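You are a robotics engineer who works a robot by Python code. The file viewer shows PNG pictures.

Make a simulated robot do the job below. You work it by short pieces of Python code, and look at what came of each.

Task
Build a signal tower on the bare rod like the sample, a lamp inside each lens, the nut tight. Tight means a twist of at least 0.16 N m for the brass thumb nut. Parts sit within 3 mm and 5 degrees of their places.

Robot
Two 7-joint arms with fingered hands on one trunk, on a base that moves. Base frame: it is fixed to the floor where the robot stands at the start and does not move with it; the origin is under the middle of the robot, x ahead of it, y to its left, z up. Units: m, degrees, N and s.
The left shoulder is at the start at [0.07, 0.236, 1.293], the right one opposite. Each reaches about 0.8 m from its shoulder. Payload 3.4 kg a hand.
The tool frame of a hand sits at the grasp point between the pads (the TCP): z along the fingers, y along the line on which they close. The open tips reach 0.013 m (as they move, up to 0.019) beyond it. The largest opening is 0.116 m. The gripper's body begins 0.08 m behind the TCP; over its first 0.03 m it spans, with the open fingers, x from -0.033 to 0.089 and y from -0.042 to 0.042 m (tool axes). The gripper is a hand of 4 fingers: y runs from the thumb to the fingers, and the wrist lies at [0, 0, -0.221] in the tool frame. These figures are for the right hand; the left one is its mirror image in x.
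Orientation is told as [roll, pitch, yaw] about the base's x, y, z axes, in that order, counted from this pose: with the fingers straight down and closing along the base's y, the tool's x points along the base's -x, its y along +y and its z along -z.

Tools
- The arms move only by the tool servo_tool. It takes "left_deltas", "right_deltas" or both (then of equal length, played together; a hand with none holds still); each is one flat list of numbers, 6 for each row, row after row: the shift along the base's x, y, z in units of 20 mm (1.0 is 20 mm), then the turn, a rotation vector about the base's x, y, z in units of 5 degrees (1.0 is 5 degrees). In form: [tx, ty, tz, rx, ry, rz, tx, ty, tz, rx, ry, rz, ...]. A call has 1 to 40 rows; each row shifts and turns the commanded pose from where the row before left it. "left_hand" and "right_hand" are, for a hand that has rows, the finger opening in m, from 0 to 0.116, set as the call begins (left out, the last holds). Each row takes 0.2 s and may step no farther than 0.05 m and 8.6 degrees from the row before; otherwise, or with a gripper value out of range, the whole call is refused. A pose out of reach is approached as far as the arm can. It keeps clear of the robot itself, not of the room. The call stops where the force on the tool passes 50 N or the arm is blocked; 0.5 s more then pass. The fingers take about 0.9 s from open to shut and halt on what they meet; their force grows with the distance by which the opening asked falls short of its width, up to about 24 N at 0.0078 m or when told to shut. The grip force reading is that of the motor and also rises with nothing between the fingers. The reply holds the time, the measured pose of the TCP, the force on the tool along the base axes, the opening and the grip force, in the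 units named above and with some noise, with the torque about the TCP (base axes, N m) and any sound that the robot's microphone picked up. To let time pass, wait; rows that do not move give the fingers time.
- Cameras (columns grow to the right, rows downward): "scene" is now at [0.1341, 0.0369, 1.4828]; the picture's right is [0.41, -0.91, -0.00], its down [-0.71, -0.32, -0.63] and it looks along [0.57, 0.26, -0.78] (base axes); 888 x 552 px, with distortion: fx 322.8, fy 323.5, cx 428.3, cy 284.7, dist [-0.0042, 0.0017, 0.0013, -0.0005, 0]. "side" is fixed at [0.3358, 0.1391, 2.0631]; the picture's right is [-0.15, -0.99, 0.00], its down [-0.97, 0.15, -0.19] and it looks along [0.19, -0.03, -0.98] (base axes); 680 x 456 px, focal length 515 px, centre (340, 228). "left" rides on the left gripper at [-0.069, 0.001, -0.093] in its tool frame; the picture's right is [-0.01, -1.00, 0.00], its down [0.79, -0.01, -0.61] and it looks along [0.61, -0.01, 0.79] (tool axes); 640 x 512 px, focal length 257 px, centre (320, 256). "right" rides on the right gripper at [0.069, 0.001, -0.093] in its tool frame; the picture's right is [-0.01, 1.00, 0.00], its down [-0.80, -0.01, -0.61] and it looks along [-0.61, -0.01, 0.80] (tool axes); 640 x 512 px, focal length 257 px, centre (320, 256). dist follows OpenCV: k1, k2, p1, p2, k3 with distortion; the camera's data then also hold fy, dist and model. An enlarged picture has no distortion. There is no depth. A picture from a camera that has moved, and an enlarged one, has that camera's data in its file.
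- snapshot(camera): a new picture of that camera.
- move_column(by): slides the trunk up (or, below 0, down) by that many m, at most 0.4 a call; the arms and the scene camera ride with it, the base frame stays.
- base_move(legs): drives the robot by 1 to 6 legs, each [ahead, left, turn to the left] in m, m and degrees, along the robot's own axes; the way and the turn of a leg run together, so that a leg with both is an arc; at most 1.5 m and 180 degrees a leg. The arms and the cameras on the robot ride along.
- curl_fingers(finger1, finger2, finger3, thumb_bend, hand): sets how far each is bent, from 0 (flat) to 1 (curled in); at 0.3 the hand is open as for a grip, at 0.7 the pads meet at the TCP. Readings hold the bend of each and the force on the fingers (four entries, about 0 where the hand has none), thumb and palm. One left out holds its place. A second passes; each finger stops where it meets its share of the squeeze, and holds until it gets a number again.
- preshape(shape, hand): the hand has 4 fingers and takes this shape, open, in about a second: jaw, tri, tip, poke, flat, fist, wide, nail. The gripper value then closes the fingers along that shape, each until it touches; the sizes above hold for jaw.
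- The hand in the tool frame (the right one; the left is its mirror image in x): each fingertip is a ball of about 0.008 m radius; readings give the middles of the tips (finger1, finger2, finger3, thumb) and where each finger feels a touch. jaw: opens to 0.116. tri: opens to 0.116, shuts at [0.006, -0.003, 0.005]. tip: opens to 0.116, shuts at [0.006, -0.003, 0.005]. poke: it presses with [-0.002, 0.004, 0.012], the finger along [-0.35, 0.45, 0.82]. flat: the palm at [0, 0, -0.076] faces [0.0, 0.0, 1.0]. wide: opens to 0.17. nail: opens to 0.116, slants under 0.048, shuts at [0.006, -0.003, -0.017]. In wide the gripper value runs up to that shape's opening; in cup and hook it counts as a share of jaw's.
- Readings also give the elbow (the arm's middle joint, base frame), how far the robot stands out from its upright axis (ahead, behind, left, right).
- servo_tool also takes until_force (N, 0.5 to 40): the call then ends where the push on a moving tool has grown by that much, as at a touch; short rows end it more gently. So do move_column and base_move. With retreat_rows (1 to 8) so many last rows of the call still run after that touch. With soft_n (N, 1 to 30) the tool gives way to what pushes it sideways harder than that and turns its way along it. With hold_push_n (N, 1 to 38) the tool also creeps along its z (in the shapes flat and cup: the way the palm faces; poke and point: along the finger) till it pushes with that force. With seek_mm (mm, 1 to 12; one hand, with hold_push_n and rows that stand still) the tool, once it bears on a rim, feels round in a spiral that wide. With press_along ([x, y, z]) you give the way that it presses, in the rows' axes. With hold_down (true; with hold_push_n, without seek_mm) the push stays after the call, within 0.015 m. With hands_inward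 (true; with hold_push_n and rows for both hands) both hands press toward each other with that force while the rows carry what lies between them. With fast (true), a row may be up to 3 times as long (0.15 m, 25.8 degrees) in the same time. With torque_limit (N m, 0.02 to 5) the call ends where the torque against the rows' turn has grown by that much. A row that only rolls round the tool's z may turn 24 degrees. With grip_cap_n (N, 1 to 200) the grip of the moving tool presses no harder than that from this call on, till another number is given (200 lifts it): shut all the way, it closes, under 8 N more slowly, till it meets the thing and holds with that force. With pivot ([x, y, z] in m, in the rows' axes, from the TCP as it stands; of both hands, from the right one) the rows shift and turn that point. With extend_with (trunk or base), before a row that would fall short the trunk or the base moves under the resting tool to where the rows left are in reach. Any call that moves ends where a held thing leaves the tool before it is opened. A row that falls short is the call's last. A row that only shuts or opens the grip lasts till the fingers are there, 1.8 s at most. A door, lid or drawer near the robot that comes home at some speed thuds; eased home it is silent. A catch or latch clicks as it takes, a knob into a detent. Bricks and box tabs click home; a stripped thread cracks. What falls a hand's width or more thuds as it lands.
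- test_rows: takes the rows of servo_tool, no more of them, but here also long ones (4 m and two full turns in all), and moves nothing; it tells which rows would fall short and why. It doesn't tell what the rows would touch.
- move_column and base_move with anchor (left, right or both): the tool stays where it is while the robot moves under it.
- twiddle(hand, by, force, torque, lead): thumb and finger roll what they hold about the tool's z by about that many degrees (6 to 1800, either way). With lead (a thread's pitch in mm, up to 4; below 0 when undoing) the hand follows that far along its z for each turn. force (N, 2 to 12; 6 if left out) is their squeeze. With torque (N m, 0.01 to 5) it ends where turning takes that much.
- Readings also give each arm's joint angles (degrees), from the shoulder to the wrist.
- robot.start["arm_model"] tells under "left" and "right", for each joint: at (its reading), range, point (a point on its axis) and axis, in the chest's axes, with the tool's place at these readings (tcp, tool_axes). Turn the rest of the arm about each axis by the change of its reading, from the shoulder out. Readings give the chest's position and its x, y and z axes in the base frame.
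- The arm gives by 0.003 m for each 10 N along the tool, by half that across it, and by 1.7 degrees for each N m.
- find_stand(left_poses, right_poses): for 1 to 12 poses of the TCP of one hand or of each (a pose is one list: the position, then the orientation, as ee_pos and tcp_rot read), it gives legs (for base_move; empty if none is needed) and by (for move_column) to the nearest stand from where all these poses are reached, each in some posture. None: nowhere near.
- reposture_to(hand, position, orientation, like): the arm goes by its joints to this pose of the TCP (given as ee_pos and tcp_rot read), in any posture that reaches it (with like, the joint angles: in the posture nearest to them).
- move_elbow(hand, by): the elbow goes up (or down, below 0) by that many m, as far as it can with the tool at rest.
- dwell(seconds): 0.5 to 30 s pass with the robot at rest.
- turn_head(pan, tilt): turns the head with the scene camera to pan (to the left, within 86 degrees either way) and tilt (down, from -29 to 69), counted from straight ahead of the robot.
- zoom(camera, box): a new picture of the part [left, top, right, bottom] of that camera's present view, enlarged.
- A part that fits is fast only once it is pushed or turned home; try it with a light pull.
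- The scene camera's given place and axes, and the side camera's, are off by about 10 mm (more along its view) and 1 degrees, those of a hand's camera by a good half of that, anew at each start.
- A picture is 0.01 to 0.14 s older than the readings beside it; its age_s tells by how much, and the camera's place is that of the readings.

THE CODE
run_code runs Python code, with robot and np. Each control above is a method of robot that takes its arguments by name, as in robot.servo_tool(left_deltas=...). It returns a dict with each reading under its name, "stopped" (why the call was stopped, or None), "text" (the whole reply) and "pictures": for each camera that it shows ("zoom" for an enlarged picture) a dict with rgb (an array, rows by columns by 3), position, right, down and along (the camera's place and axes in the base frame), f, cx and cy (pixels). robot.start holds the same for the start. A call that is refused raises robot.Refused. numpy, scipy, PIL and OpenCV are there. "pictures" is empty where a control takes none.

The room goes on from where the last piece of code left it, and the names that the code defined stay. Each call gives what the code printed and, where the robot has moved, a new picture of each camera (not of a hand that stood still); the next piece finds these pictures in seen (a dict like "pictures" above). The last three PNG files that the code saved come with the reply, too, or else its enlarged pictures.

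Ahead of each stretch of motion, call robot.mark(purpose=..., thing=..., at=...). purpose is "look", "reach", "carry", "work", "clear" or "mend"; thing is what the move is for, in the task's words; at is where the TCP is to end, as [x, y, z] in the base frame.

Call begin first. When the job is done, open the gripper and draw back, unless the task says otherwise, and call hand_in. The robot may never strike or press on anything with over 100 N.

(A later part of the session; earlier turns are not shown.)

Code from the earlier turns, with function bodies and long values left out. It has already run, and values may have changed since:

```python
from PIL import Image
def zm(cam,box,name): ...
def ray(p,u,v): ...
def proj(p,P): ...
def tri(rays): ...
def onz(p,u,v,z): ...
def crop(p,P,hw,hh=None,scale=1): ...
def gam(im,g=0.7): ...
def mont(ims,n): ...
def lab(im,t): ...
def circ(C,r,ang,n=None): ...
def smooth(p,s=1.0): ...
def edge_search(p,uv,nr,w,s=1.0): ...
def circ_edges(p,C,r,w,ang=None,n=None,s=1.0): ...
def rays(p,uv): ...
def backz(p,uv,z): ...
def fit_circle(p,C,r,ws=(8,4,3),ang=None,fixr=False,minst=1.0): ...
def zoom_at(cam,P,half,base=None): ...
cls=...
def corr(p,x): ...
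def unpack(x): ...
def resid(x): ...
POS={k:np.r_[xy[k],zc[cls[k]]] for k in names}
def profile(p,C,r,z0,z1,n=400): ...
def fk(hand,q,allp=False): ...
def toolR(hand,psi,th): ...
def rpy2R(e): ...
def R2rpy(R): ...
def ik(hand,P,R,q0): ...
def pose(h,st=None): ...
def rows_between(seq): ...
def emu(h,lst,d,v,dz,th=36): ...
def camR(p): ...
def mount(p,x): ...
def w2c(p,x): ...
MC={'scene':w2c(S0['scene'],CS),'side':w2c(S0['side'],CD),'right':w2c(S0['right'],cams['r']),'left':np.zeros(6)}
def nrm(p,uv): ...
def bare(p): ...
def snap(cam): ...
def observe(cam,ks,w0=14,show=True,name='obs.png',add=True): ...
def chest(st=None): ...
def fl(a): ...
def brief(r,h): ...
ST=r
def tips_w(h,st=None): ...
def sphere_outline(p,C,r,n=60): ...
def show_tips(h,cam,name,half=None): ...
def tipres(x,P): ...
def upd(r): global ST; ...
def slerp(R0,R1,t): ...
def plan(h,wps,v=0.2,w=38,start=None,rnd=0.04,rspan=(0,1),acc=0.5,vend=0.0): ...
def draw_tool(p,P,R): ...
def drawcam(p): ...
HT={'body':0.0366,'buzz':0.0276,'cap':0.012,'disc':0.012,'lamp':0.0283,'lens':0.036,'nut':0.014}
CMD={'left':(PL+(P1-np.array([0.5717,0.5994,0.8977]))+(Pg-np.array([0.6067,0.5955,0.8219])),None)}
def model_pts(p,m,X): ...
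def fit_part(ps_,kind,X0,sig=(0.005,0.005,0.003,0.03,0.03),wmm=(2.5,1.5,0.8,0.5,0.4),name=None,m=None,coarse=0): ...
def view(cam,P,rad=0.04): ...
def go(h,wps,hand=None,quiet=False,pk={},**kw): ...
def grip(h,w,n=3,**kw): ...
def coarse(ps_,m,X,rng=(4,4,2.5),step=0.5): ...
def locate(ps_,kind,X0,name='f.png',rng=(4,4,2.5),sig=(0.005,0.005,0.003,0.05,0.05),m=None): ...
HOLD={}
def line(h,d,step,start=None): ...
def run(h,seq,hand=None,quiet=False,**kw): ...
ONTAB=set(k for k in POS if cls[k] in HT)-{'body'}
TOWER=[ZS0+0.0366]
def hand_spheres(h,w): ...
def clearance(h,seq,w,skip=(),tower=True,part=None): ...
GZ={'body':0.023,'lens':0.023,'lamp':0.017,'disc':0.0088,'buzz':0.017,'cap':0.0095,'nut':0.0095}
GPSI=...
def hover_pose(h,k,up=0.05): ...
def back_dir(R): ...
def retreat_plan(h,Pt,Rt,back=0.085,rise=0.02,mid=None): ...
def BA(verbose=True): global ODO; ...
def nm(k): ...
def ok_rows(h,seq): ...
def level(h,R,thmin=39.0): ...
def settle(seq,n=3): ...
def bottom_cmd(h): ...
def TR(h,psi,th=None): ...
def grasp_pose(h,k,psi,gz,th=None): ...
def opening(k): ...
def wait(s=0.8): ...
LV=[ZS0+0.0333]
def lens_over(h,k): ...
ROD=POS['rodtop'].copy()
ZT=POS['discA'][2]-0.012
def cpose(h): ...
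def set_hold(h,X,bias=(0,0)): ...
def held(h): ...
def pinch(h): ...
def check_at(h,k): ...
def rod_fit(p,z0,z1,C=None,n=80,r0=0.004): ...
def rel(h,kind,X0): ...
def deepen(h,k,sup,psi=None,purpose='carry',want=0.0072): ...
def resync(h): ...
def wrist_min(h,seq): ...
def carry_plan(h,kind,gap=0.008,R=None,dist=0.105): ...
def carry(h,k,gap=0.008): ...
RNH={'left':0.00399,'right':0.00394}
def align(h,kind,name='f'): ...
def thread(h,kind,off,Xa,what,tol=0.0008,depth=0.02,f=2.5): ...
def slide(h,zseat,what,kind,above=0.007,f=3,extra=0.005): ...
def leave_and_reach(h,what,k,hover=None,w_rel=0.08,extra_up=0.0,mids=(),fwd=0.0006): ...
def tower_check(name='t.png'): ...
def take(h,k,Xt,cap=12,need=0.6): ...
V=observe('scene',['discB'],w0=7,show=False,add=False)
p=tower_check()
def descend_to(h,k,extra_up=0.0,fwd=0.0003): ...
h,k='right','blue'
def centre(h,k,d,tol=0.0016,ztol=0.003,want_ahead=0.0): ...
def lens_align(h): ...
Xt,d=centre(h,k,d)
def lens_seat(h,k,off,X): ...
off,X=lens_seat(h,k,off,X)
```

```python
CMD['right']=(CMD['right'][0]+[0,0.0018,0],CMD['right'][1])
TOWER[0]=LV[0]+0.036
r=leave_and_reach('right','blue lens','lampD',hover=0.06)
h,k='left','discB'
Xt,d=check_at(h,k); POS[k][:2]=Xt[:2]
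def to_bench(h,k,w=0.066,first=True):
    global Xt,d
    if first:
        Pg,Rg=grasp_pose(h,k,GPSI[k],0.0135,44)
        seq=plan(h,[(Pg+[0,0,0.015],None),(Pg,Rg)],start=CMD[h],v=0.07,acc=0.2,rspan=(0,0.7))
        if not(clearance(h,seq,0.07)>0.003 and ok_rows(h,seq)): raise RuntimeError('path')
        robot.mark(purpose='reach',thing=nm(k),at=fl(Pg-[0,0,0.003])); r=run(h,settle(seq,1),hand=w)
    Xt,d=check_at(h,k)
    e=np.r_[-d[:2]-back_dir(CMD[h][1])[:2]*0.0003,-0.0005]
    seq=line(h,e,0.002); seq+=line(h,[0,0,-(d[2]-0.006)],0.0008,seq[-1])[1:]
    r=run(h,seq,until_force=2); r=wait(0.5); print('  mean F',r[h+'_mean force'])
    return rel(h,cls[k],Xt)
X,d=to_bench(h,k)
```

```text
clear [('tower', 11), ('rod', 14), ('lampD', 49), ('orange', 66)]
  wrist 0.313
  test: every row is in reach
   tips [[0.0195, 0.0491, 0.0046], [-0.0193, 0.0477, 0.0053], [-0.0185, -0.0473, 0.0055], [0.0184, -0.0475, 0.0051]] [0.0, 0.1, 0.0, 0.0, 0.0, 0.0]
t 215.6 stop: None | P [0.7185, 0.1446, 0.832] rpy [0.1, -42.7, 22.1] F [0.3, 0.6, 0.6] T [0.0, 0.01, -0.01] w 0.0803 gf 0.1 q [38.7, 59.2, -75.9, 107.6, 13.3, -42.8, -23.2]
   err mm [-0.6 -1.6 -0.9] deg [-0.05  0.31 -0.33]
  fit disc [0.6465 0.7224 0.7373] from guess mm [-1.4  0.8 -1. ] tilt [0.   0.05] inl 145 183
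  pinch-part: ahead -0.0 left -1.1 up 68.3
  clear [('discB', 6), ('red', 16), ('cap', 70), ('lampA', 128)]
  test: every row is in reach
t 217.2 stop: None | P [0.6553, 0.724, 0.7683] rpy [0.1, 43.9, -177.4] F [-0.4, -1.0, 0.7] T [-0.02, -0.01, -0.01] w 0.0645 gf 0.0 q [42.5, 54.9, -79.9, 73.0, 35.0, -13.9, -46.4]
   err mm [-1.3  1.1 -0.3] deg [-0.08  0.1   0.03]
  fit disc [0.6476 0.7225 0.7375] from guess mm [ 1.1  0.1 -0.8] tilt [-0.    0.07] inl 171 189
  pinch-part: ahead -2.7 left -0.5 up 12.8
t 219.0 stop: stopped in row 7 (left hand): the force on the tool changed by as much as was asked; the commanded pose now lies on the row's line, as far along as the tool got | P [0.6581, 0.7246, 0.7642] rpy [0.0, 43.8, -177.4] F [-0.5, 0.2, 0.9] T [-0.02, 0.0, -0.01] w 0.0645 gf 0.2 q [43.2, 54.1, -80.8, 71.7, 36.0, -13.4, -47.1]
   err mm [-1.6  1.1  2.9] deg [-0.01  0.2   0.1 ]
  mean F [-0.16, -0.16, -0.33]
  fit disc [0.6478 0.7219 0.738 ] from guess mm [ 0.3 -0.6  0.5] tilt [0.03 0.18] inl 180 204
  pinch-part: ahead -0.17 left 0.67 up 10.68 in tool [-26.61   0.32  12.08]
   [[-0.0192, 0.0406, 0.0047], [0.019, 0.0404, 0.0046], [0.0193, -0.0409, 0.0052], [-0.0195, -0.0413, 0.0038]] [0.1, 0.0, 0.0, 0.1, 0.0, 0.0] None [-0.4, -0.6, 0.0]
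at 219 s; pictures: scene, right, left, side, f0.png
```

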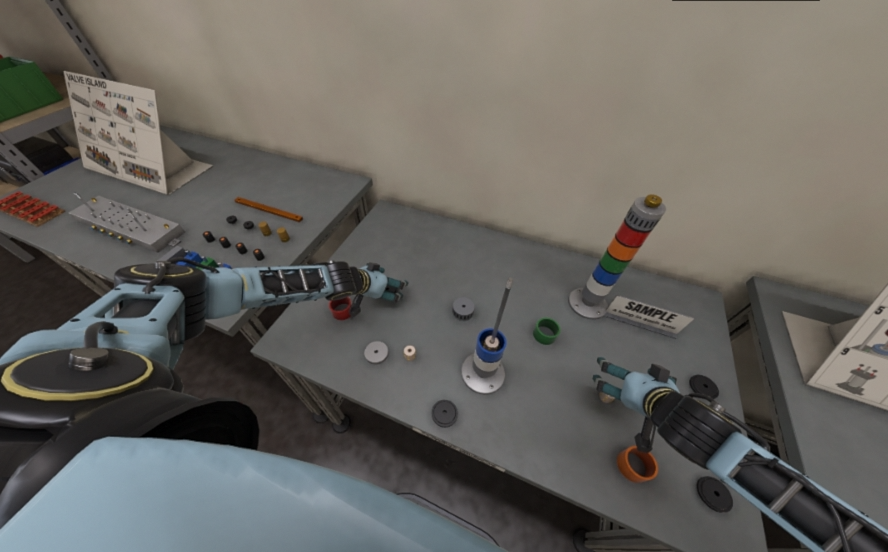

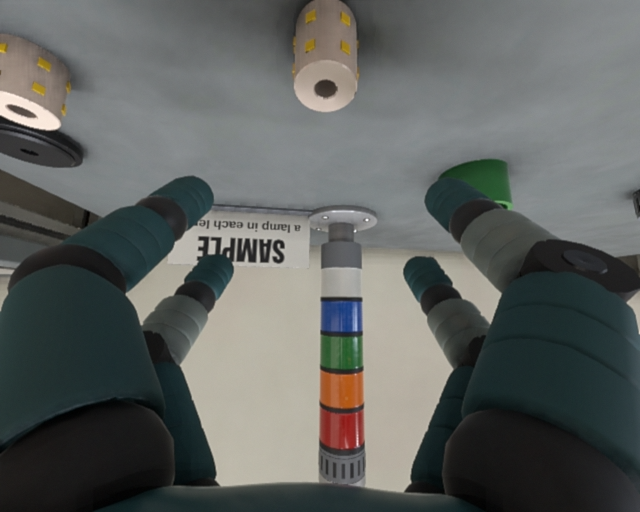

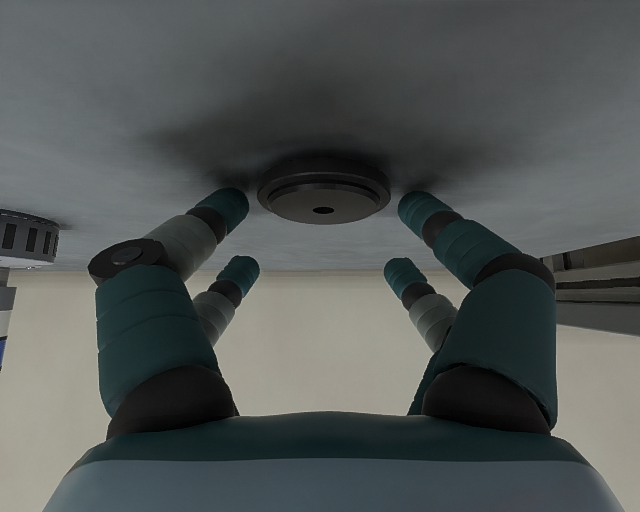

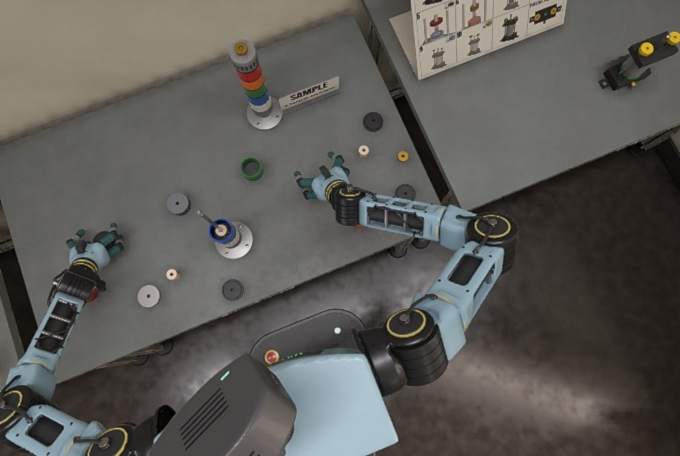

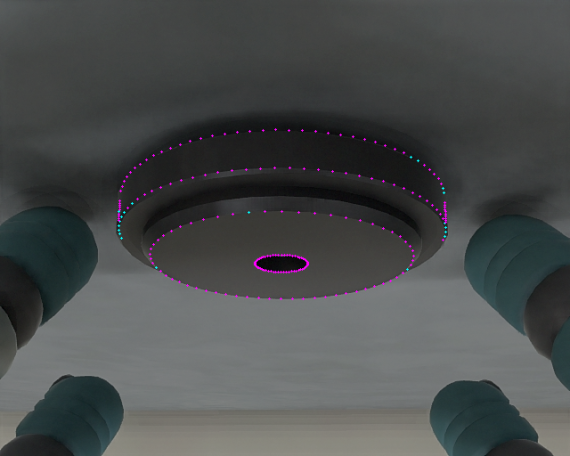

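```python
def light_take(h,k,X,cap=3.5):
    robot.mark(purpose='reach',thing=nm(k),at=fl(CMD[h][0]))
    r=grip(h,0.0,n=1,grip_cap_n=cap,quiet=True)
    for i in range(14):
        r=wait(0.6); f=r[h+'_finger forces']; T=r[h+'_fingertips']
        if T[1][1]<0.009 and min(f[0],f[4])>0.6*cap: break
    print('  t',r['time_s'],'gf',r[h+'_finger_force'],r[h+'_mean force'])
    X,d=rel(h,cls[k],X); set_hold(h,X); ONTAB.discard(k); return X,d
def over_support(h,k,sup,psi,gap=0.003):
    top=np.r_[POS[sup][:2],ZT+HT[cls[sup]]]; P,R=CMD[h]
    R2=level(h,TR(h,psi,44)); Pt=top+[0,0,gap]-R2@HOLD[h][0]
    u=(Pt-P)*[1,1,0]; L=np.linalg.norm(u); u/=L; hz=Pt[2]+0.009
    wp=[P+[0,0,0.012],np.r_[(Pt-u*min(0.075,0.8*L))[:2],hz],np.r_[Pt[:2],hz]]
    seq=plan(h,[(w,None) for w in wp]+[(Pt,R2)],start=CMD[h],v=0.1,acc=0.22,rnd=0.012,rspan=(0.1,0.85))
    if not(clearance(h,seq[1:],0.05,part='disc')>0.001 and ok_rows(h,seq)): raise RuntimeError('path')
    robot.mark(purpose='carry',thing=nm(k),at=fl(Pt)); H0=HOLD[h][0].copy()
    r=run(h,seq); X,d=rel(h,'disc',held(h)); set_hold(h,X)
    print('  drift in hand',((HOLD[h][0]-H0)*1000).round(2),'over support',((X[:3]-top)*1000).round(1)); return X,d
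X,d=light_take(h,k,X)
if min(ST[h+'_finger forces'][0],ST[h+'_finger forces'][4])>1.8 and d[2]<0.0115:
    X,d=over_support(h,k,'buzz',-22,gap=0.005)
```

```text
tips [[-0.019, 0.035, 0.0048], [0.018, 0.0259, 0.0048], [0.019, -0.0263, 0.0057], [-0.0193, -0.0343, 0.0037]] [0.8, 0.0, 0.0, 0.0, 0.3, 0.1]
  t 222.5 gf 3.3 [0.3, 0.17, 0.61]
  fit disc [0.6469 0.722  0.7385] from guess mm [-0.9  0.   0.5] tilt [0.06 0.33] inl 169 199
  pinch-part: ahead 0.87 left 0.12 up 10.79 in tool [-27.04   0.27  11.5 ]
   [[-0.0194, 0.0333, 0.0043], [0.0194, 0.0063, 0.0042], [0.0187, -0.0066, 0.0037], [-0.0185, -0.033, 0.0043]] [3.6, 0.1, 0.1, 0.0, 3.2, 0.0] [[-0.0194, 0.0285, 0.0071], None, None, [-0.0204, -0.0266, 0.0042]] [-0.1, -0.1, 1.4]
  lean 44.1
  clear [('buzz', 5), ('red', 15), ('lampA', 56), ('cap', 60)]
  test: every row is in reach
t 226.0 stop: None | P [0.7214, 0.5157, 0.8007] rpy [0.3, 43.8, 170.7] F [0.3, -0.5, 0.6] T [0.03, 0.0, -0.02] w 0.0336 gf 3.3 q [46.4, 36.1, -78.2, 79.2, 26.5, -31.8, -45.4]
   err mm [-2.4  0.5  2.7] deg [-0.09  0.3  -0.01]
  fit disc [0.71   0.5177 0.7711] from guess mm [-0.3 -0.  -0.5] tilt [-0.66  0.11] inl 140 161
  pinch-part: ahead 1.17 left 0.22 up 11.33 in tool [-27.63   0.33  11.67]
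   [[-0.0194, 0.0333, 0.0043], [0.0189, 0.0057, 0.0039], [0.0191, -0.0064, 0.0039], [-0.0185, -0.033, 0.0043]] [3.2, 0.0, 0.0, 0.0, 2.9, 0.1] [[-0.0182, 0.028, 0.0065], None, None, [-0.0203, -0.0264, 0.0051]] [0.3, -0.5, 0.6]
  drift in hand [-0.59  0.07  0.18] over support [-2.5  0.9  5.2]
at 226 s; pictures: scene, left, side, f0.png
```

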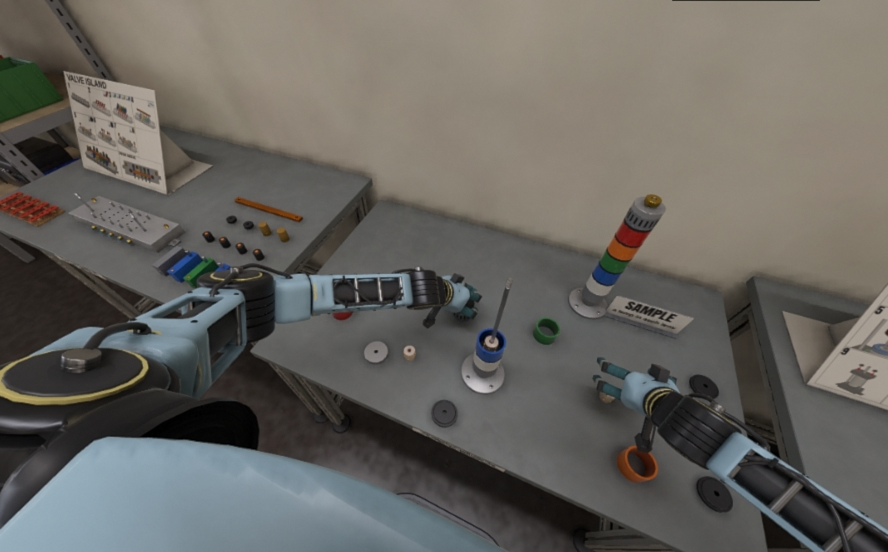

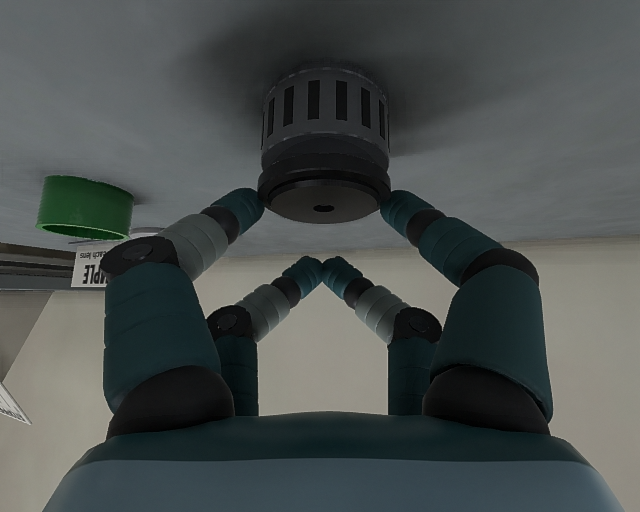

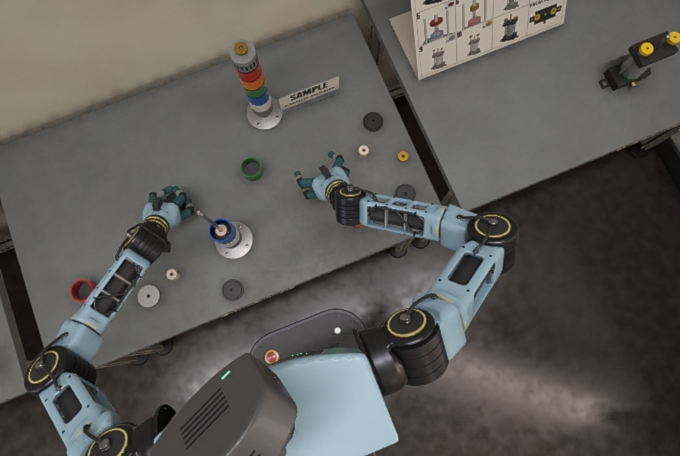

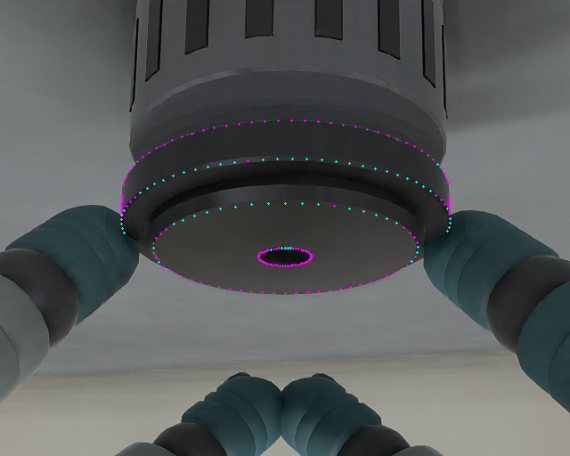

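```python
def push_deeper(h,k,sup,X,d,want=0.0078):
    top=ZT+HT[cls[sup]]; gap=X[2]-top
    if not(d[2]<0.0128 and min(ST[h+'_finger forces'][0],ST[h+'_finger forces'][4])>1.5 and -0.002<gap<0.008): raise RuntimeError('disc not in hand as expected')
    push=gap+(d[2]-want)+0.001
    robot.mark(purpose='work',thing=nm(k),at=fl(CMD[h][0]-[0,0,push]))
    r=run(h,line(h,[0,0,-push],0.002),until_force=12,grip_cap_n=2); r=wait(0.5); print('  mean F',r[h+'_mean force'])
    X,d=rel(h,'disc',np.r_[X[:2],top]); set_hold(h,X); return X,d
X,d=push_deeper(h,k,'buzz',X,d)
```

```text
t 227.4 stop: None | P [0.7225, 0.5157, 0.7893] rpy [0.3, 43.8, 170.7] F [0.3, 0.1, 2.5] T [-0.04, 0.02, 0.0] w 0.0336 gf 2.4 q [45.7, 34.8, -78.4, 76.6, 25.9, -30.3, -45.4]
   err mm [-1.3  0.5  1.1] deg [-0.09  0.3  -0.01]
  mean F [0.16, -0.66, 1.94]
  fit disc [0.7109 0.5152 0.7681] from guess mm [ 0.9 -2.4  2.2] tilt [0.03 0.15] inl 168 184
  pinch-part: ahead 0.37 left 0.58 up 6.66 in tool [-23.82   0.65   8.81]
   [[-0.0194, 0.0333, 0.0043], [0.0189, 0.0071, 0.0045], [0.0183, -0.0074, 0.0035], [-0.0185, -0.0331, 0.0042]] [2.2, 0.0, 0.0, 0.0, 1.8, 0.0] [[-0.0174, 0.0278, 0.0051], None, None, [-0.0192, -0.0254, 0.0034]] [1.0, -0.2, 1.9]
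at 228 s; pictures: scene, left, side, f0.png
```

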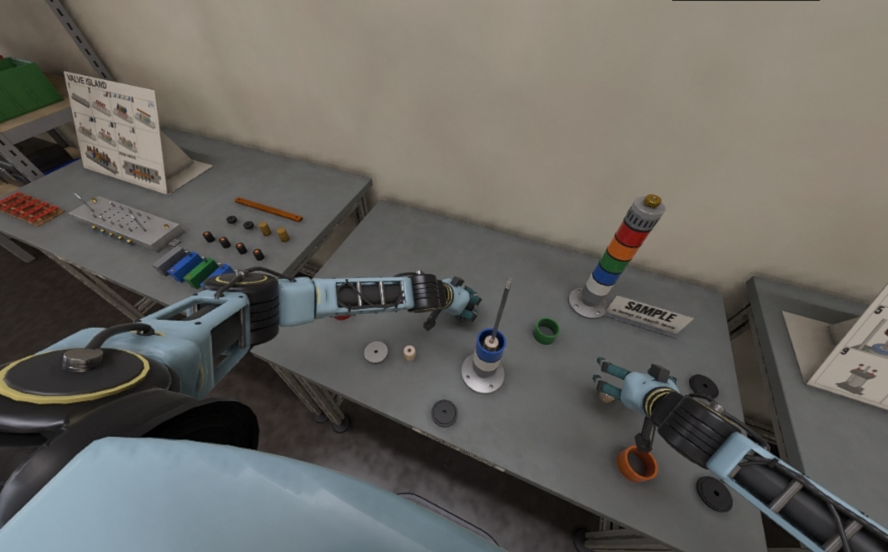

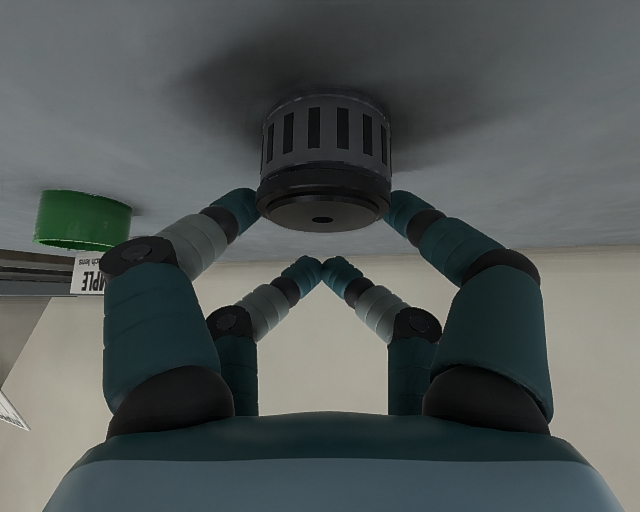

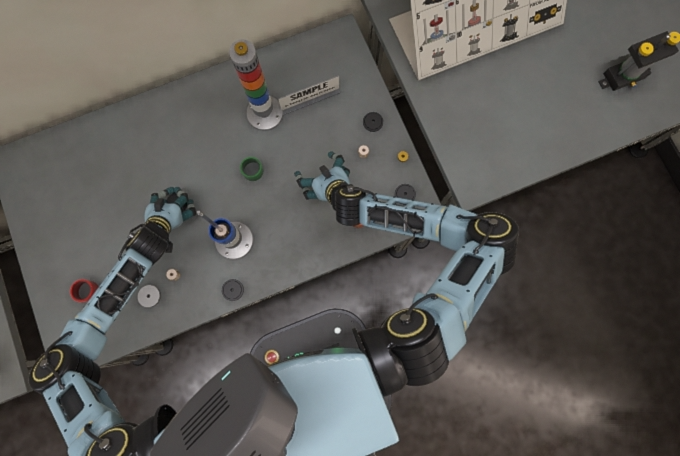

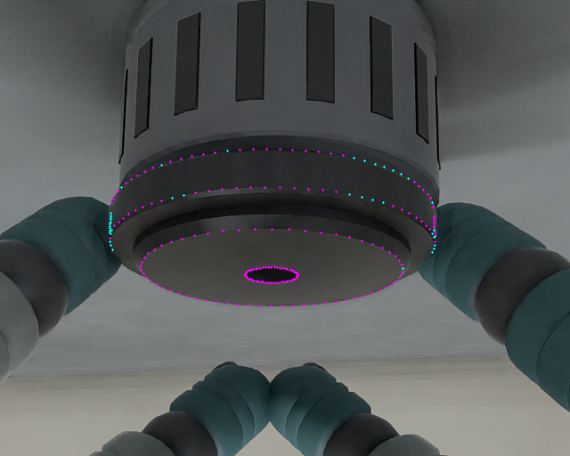

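```python
def firm_lift(h,k):
    robot.mark(purpose='carry',thing=nm(k),at=fl(CMD[h][0]+[0,0,0.006]))
    r=run(h,[CMD[h]]+line(h,[0,0,0.006],0.002),hand=0.0,grip_cap_n=12,quiet=True)
    for i in range(4):
        f=ST[h+'_finger forces']
        if min(f[0],f[4])>8: break
        wait(0.5)
    X,d=rel(h,'disc',held(h)); set_hold(h,X)
    f=ST[h+'_finger forces']
    if min(f[0],f[4])<8 or not(0.0055<d[2]<0.009) or np.degrees(np.hypot(*X[3:]))>4: raise RuntimeError('hold not good')
    return X,d
X,d=firm_lift(h,k)
off,Xa=carry(h,k)
```

```text
fit disc [0.7102 0.5167 0.7722] from guess mm [-0.2  0.1 -0.4] tilt [ 0.33 -0.44] inl 164 175
  pinch-part: ahead 0.31 left -0.11 up 7.20 in tool [-24.21   0.57   8.93]
   [[-0.0194, 0.0333, 0.0043], [0.0187, 0.0055, 0.0033], [0.0193, -0.0059, 0.0033], [-0.0186, -0.0319, 0.0036]] [4.7, 0.1, 0.0, 0.1, 4.8, 0.0] [[-0.0184, 0.0281, 0.0049], None, None, [-0.0193, -0.0261, 0.0041]] [-0.2, -0.2, -0.9]
Traceback (most recent call last):
  File "code77", line 13, in <module>
    X,d=firm_lift(h,k)
        ~~~~~~~~~^^^^^
  File "code77", line 11, in firm_lift
    if min(f[0],f[4])<8 or not(0.0055<d[2]<0.009) or np.degrees(np.hypot(*X[3:]))>4: raise RuntimeError('hold not good')
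                                                                                     ^^^^^^^^^^^^^^^^^^^^^^^^^^^^^^^^^^^
RuntimeError: hold not good
at 231 s; pictures: scene, left, side, f0.png
```

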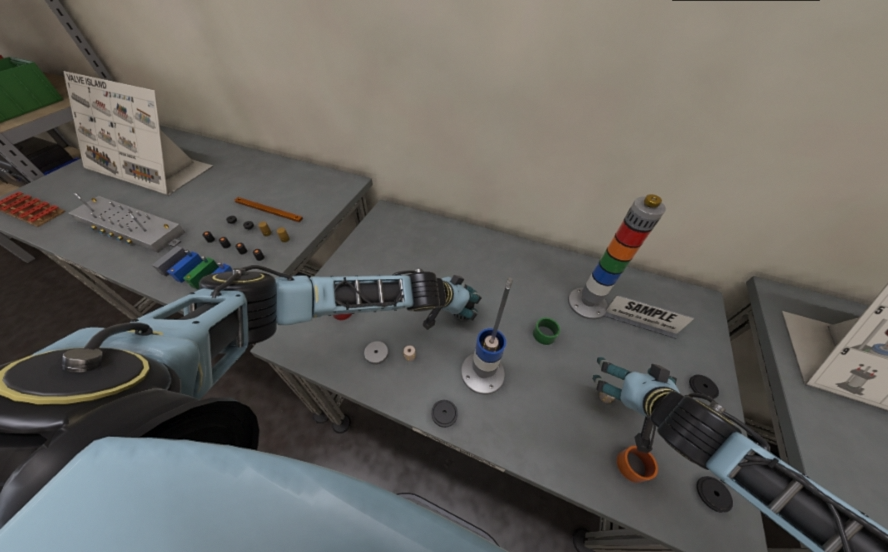

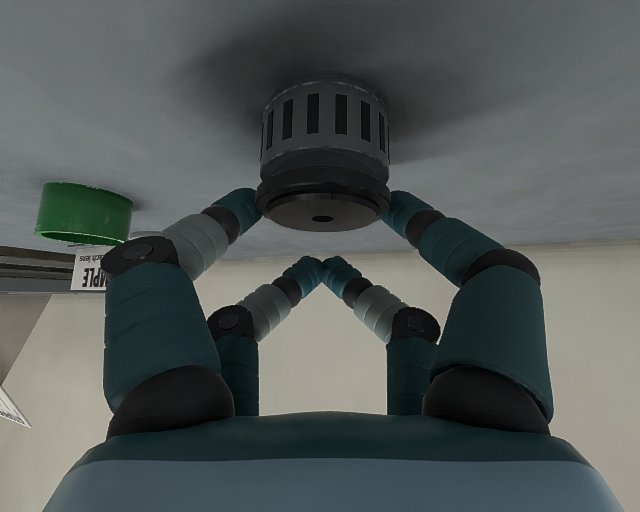

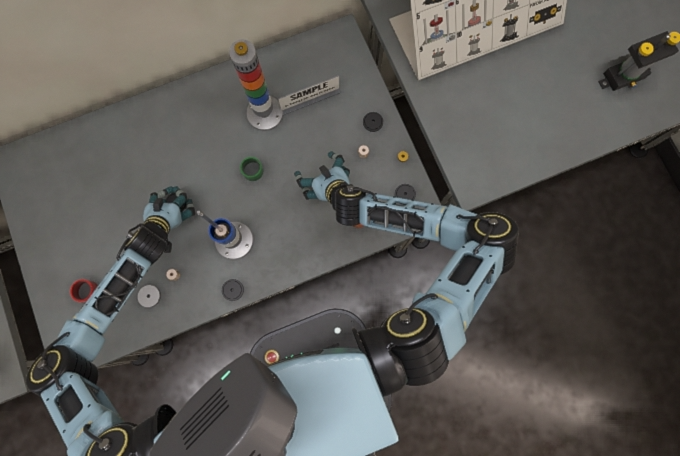

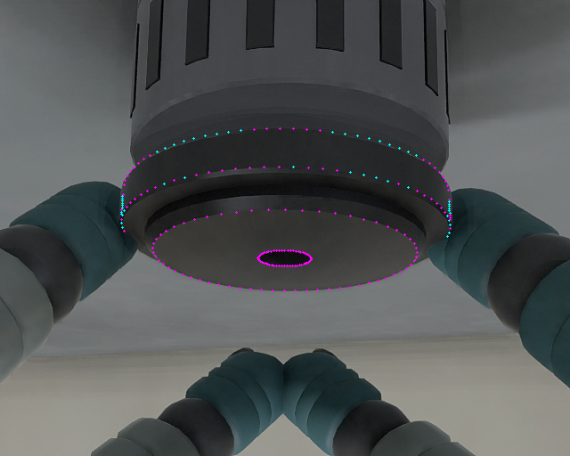

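```python
X,d=rel(h,'disc',held(h)); set_hold(h,X); H0=HOLD[h][0].copy()
wait(2.0); X,d=rel(h,'disc',held(h)); set_hold(h,X); dr=np.linalg.norm(HOLD[h][0]-H0); print('creep',dr*1000)
if dr<0.00018: off,Xa=carry(h,k); print((HOLD[h][0]-H0)*1000)
```

```text
fit disc [0.7101 0.5168 0.7722] from guess mm [-0.  0.  0.] tilt [ 0.34 -0.41] inl 168 178
  pinch-part: ahead 0.34 left -0.13 up 7.19 in tool [-24.23   0.56   8.9 ]
   [[-0.0194, 0.0333, 0.0043], [0.0187, 0.0055, 0.0033], [0.0193, -0.0059, 0.0033], [-0.0186, -0.0319, 0.0036]] [4.7, 0.1, 0.0, 0.1, 4.8, 0.0] [[-0.0184, 0.0281, 0.0049], None, None, [-0.0193, -0.0261, 0.0041]] [-0.2, -0.2, -0.9]
  fit disc [0.7102 0.5167 0.7722] from guess mm [ 0.1 -0.  -0. ] tilt [ 0.33 -0.42] inl 172 181
  pinch-part: ahead 0.28 left -0.12 up 7.22 in tool [-24.2    0.57   8.97]
   [[-0.0194, 0.0333, 0.0043], [0.0187, 0.0055, 0.0033], [0.0193, -0.0059, 0.0033], [-0.0186, -0.0319, 0.0036]] [4.7, 0.0, 0.0, 0.0, 4.7, 0.1] [[-0.0183, 0.0286, 0.0046], None, None, [-0.0178, -0.0266, 0.0037]] [0.6, 0.3, 0.3]
creep 0.07399134546809683
  lean 43.5
  clear [('buzz', 11), ('rod', 13), ('lampA', 58), ('tower', 64)]
  test: every row is in reach
  wrist 0.298
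t 237.0 stop: None | P [0.6044, 0.3823, 1.1076] rpy [1.0, 43.3, 151.1] F [0.4, -0.6, -0.7] T [-0.02, -0.02, 0.01] w 0.0323 gf 5.3 q [76.5, 48.2, -71.1, 130.6, 61.6, -68.2, -48.7]
   err mm [-2.6 -0.6  3.2] deg [-0.1   0.26 -0.09]
  forces [5.1, 0.0, 0.1, 0.1, 5.2, 0.0]
  fit disc [0.5939 0.3864 1.083 ] from guess mm [ 0.5 -0.2 -0.3] tilt [-0.08 -0.22] inl 172 196
  fit disc [0.5938 0.3879 1.0825] from guess mm [-0.2  1.5 -0.5] tilt [-0.15 -0.17] inl 94 127
  rod lat hand -0.96 r 3.977 sd 0.04 | scene 0.00 r 3.94 sd 0.01
  offsets: hand lat -1.57 range -1.79/-2.13 scene lat 0.82 -> [-3.1  -0.13] resid [ 0.03 -0.12 -0.9  -0.56] gap 9.8
[ 0.22317635 -0.04507402  0.62006517]
at 238 s; pictures: scene, left, side, f0.png, f1.png
```

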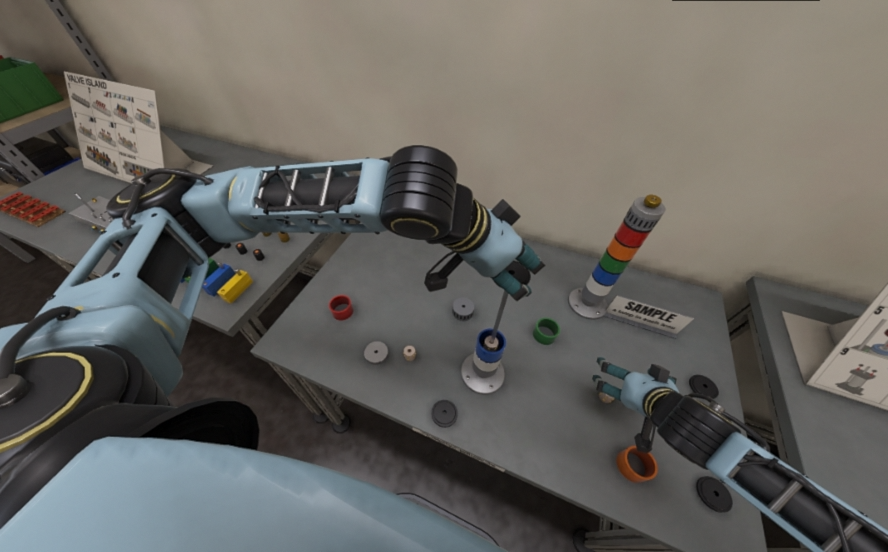

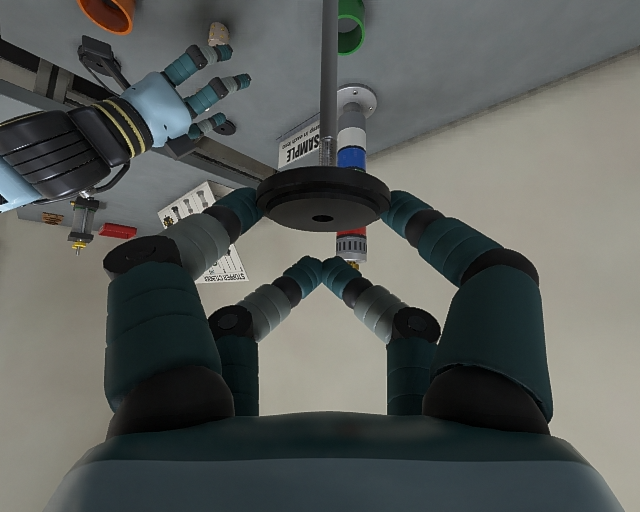

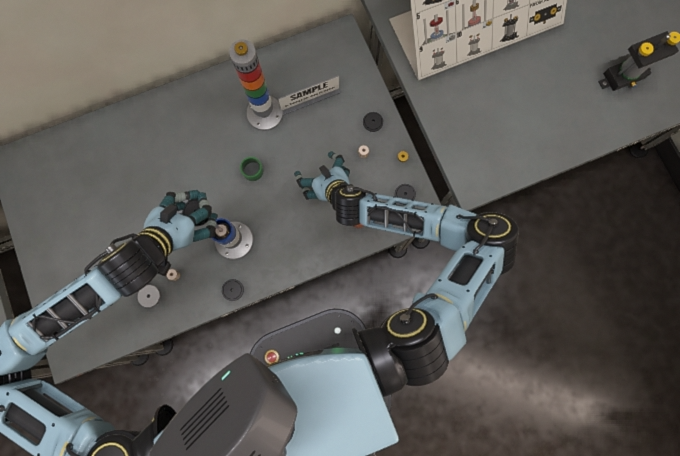

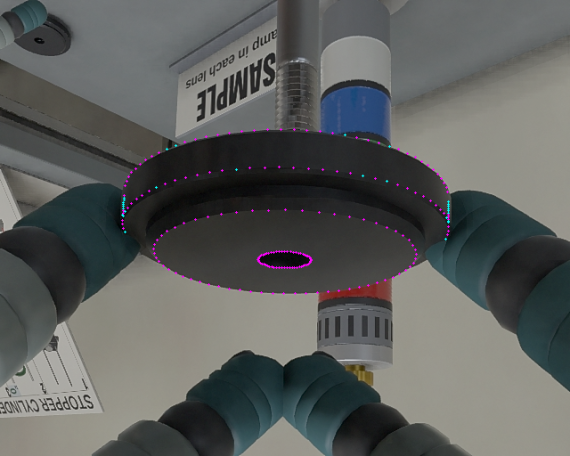

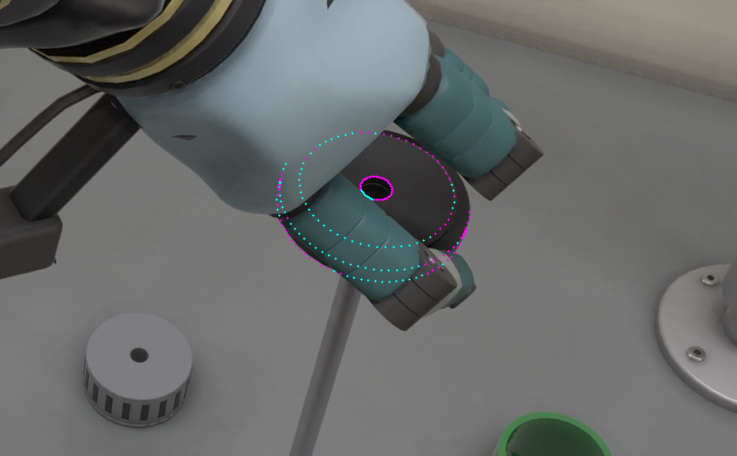

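```python
CMD[h]=(CMD[h][0]+[-0.0022,0,0.0022],CMD[h][1])
def thread(h,kind,off,Xa,what,tol=0.0009,depth=0.02,f=2.5):
    for i in range(3):
        if np.linalg.norm(off)<tol: break
        dz=max(0,min(0.005,Xa[2]-ROD[2]-0.0035))
        e=np.r_[-off*0.95,-dz]; robot.mark(purpose='carry',thing=what,at=fl(CMD[h][0]+e))
        run(h,line(h,e,0.002),quiet=True); wait(0.6); off,Xa=align(h,kind)
    if np.linalg.norm(off)>0.0012: print('NOT ALIGNED'); return False
    gap=Xa[2]-ROD[2]
    seq=line(h,np.r_[-off*0.7,-0.002],0.004); seq+=line(h,[0,0,-(gap+depth-0.002)],0.003,seq[-1])[1:]
    robot.mark(purpose='carry',thing=what,at=fl(seq[-1][0]))
    r=run(h,seq,until_force=f)
    Xh=held(h); X=locate([view(h,Xh[:3]+[0,0,HT[kind]/2],0.04)],kind,Xh,name='f2.png')
    good=(not r['stopped']) and np.linalg.norm(X[:3]-Xh[:3])<0.0015 and np.degrees(np.hypot(*X[3:]))<4
    if good: set_hold(h,X)
    return good
okk=thread(h,'disc',off,Xa,'black disc'); print(okk)
if okk: X=slide(h,LV[0]+0.036-0.0028,'black disc','disc')
```

```text
fit disc [0.5987 0.3869 1.0768] from guess mm [ 0.2 -0.1 -0.1] tilt [-0.26 -0.39] inl 176 201
  fit disc [0.5983 0.3878 1.0766] from guess mm [-0.4  0.8 -0.3] tilt [-0.29 -0.34] inl 93 126
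  rod lat hand -0.02 r 3.970 sd 0.05 | scene -0.05 r 3.93 sd 0.01
  offsets: hand lat 0.18 range 2.16/1.63 scene lat -0.42 -> [ 1.01 -0.31] resid [ 0.04 -0.14 -1.12 -0.59] gap 3.6
  fit disc [0.5986 0.387  1.077 ] from guess mm [-0.1  0.   0. ] tilt [-0.22 -0.32] inl 164 191
  fit disc [0.5987 0.3878 1.0761] from guess mm [ 0.1  0.9 -0.9] tilt [-0.28 -0.29] inl 102 128
  rod lat hand -0.01 r 3.968 sd 0.05 | scene -0.05 r 3.93 sd 0.01
  offsets: hand lat 0.15 range 2.05/1.47 scene lat -0.46 -> [ 0.98 -0.33] resid [ 0.03 -0.12 -1.03 -0.45] gap 3.8
  fit disc [0.5971 0.3874 1.0774] from guess mm [-0.  0.  0.] tilt [-0.22 -0.41] inl 173 199
  fit disc [0.5961 0.3879 1.0766] from guess mm [-1.   0.5 -0.8] tilt [-0.26 -0.38] inl 92 126
  rod lat hand 0.17 r 3.966 sd 0.05 | scene -0.01 r 3.93 sd 0.01
  offsets: hand lat -0.38 range 0.53/-0.11 scene lat 0.24 -> [-0.62 -0.06] resid [ 0.03 -0.12 -1.05 -0.41] gap 4.2
t 243.9 stop: None | P [0.6075, 0.3835, 1.0757] rpy [1.0, 43.3, 151.1] F [0.5, -0.1, 0.0] T [-0.02, 0.02, 0.02] w 0.0319 gf 5.6 q [72.7, 48.7, -73.7, 130.0, 56.4, -64.9, -48.8]
   err mm [ 1.2 -0.2 -1.2] deg [-0.1   0.26 -0.09]
  fit disc [0.5984 0.387  1.0524] from guess mm [ 0.1 -0.1  0. ] tilt [-0.19 -0.25] inl 145 174
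True
t 246.9 stop: None | P [0.6072, 0.3833, 0.9183] rpy [1.0, 43.3, 151.1] F [1.2, -0.6, -0.2] T [-0.01, -0.02, -0.01] w 0.0319 gf 5.5 q [54.2, 46.8, -84.3, 120.1, 30.6, -49.0, -46.4]
   err mm [ 0.9 -0.4  0.8] deg [-0.1   0.26 -0.09]
  fit disc [0.5972 0.3865 0.8934] from guess mm [-0.1 -0.1 -0. ] tilt [-0.14 -0.58] inl 152 174
t 248.6 stop: stopped in row 6 (left hand): the force on the tool changed by as much as was asked; the commanded pose now lies on the row's line, as far along as the tool got | P [0.6067, 0.3823, 0.9099] rpy [1.0, 43.3, 151.0] F [0.8, -0.5, 0.8] T [0.0, -0.02, -0.01] w 0.0316 gf 7.9 q [53.4, 46.5, -84.5, 119.5, 29.6, -48.4, -46.2]
   err mm [ 0.4 -1.4  4.4] deg [-0.1   0.26 -0.19]
  fit disc [0.596  0.3871 0.8873] from guess mm [-1.   0.8  0.9] tilt [0.27 0.44] inl 126 155
   over seat mm 0.9 0.0 [6.5, 0.0, 0.0, 0.0, 7.1, 0.1]
at 249 s; pictures: scene, left, side, f2.png, f0.png, f1.png
```

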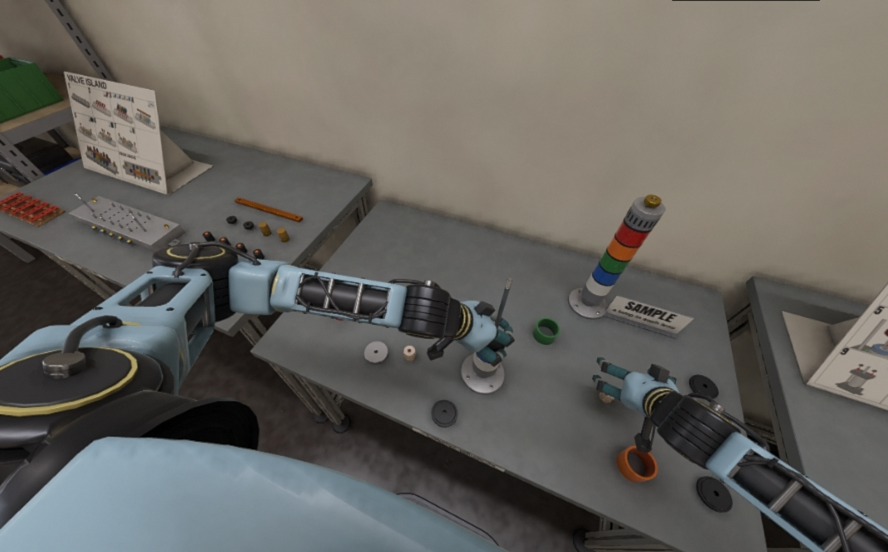

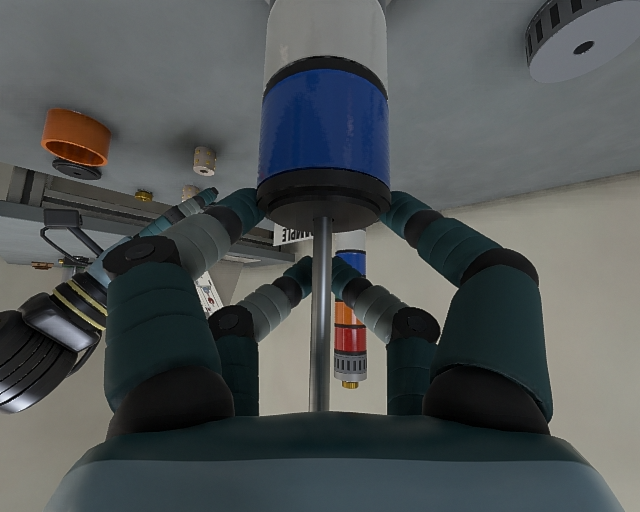

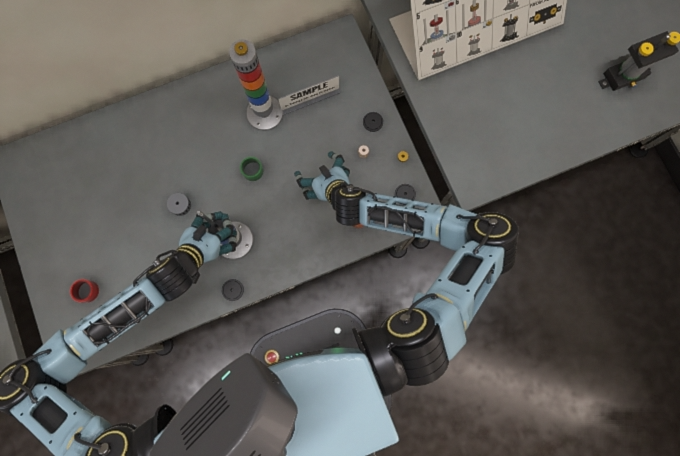

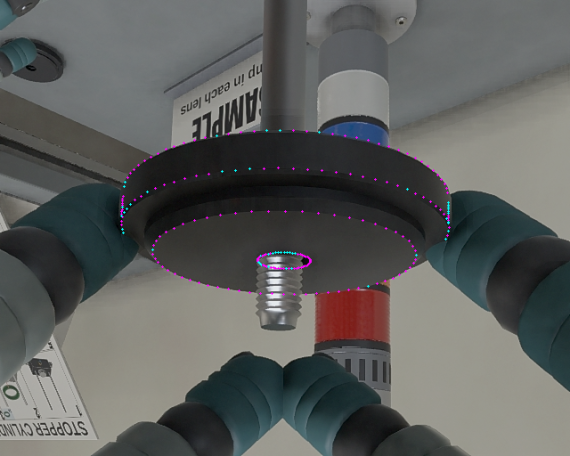

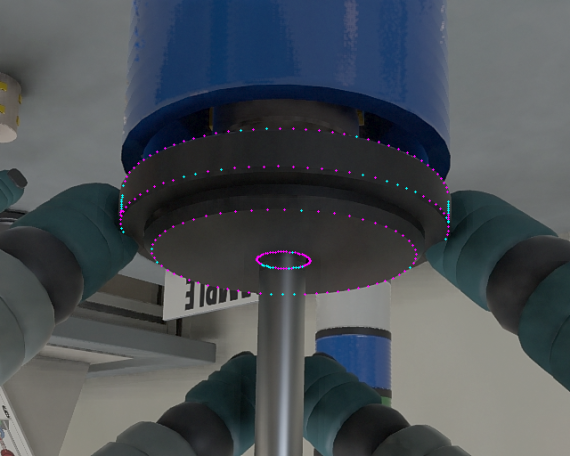

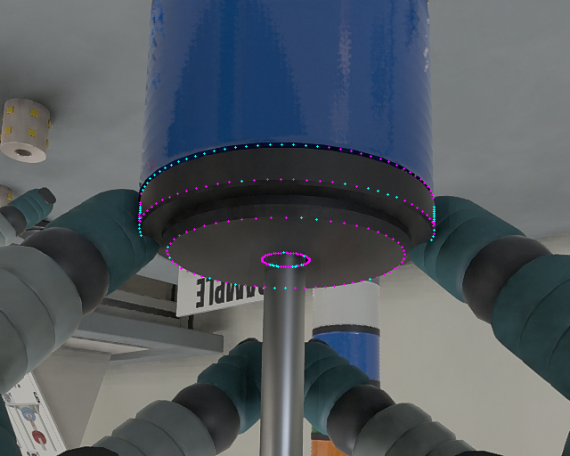

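```python
LV[0]+=0.042; TOWER[0]=LV[0]+0.0036
r=leave_and_reach('left','black disc','lampA',hover=0.07)
def seam(z0,z1):
    p=view('scene',np.r_[ROD[:2],(z0+z1)/2],0.065); Image.fromarray(gam(p['rgb'])).save('t.png')
    print('  bands',[(float(z),g) for z,g in profile(p,ROD,0.0278,z0,z1,int((z1-z0)*1e4)) if g>8])
seam(0.80,LV[0]+0.002)
h,k='right','lampD'; Xt,d=descend_to(h,k,fwd=0.0)
Xt,d=centre(h,k,d,tol=0.0016,ztol=0.003)
X=take(h,k,Xt)
off,Xa=carry(h,k)
```

```text
clear [('tower', 10), ('rod', 17), ('lampA', 60), ('cap', 73)]
  wrist 0.281
  test: every row is in reach
   tips [[-0.0188, 0.0493, 0.0045], [0.019, 0.0468, 0.0045], [0.0193, -0.0465, 0.0054], [-0.0181, -0.0478, 0.0051]] [0.2, 0.0, 0.0, 0.0, 0.0, 0.0]
t 253.0 stop: None | P [0.5425, 0.5477, 0.8444] rpy [0.1, 42.8, 167.4] F [-0.3, -0.1, 0.2] T [0.04, 0.02, 0.02] w 0.0797 gf 0.2 q [36.5, 71.5, -81.9, 122.6, 8.4, -34.4, -27.3]
   err mm [1.3 0.4 1.5] deg [-0.03  0.21 -0.17]
  bands [(810.7, 11.9), (848.3, 13.2)]
  clear [('orange', 8), ('lampD', 25), ('lampE', 69), ('green', 95)]
  test: every row is in reach
t 255.2 stop: None | P [0.7192, 0.1448, 0.7714] rpy [0.1, -42.7, 22.1] F [-0.3, 0.1, -0.3] T [0.0, -0.02, -0.01] w 0.0803 gf 0.1 q [33.5, 52.2, -76.0, 95.9, 5.1, -36.7, -19.4]
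   err mm [ 0.6 -1.2 -1.5] deg [-0.05  0.31 -0.33]
  fit lamp [0.7093 0.1421 0.7386] from guess mm [0.4 0.1 0.3] tilt [ 0.03 -0.05] inl 156 199
  pinch-part: ahead -0.2 left -1.3 up 16.8
   tips [[0.0187, 0.0229, 0.0056], [-0.0193, 0.0091, 0.0042], [-0.0189, -0.0084, 0.0049], [0.0173, -0.0186, 0.0054]] [0.1, 0.1, 0.0, 0.0, 0.0, 0.0]
  forces [11.1, 0.1, 0.1, 0.0, 11.1, 0.0] gf 12.3 F [0.0, 0.31, -0.14] tips [0.0188, 0.0198, 0.0048] [0.0181, -0.015, 0.004]
  fit lamp [0.7085 0.1429 0.7393] from guess mm [-0.2 -0.2  0.7] tilt [-0.74 -1.22] inl 147 182
  pinch-part [ 0.2  0.2 16.8]
  lean 41.9
  clear [('rod', 8), ('orange', 14), ('lampE', 84), ('green', 115)]
  test: every row is in reach
  wrist 0.306
t 264.7 stop: None | P [0.6059, 0.3944, 1.1137] rpy [1.7, -41.8, 52.9] F [0.0, -0.5, -0.1] T [0.01, 0.01, -0.03] w 0.0122 gf 12.3 q [78.0, 30.7, -71.8, 121.0, 57.7, -75.2, -43.0]
   err mm [ 0.2 -0.9  0.1] deg [-0.05  0.11 -0.45]
  forces [11.8, 0.0, 0.0, 0.0, 11.7, 0.1]
  fit lamp [0.5986 0.3866 1.0798] from guess mm [0.3 0.  0.1] tilt [0.73 1.09] inl 146 172
  fit lamp [0.598  0.3863 1.0795] from guess mm [-0.6 -0.3 -0.3] tilt [0.63 1.13] inl 103 112
  rod lat hand -0.38 r 3.926 sd 0.02 | scene -0.04 r 3.93 sd 0.01
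  offsets: hand lat -1.94 range 0.02/-0.29 scene lat -1.78 -> [ 1.41 -1.41] resid [-0.01  0.05 -0.43 -0.11] gap 6.6
at 266 s; pictures: scene, right, left, side, t.png, f0.png, f1.png
```

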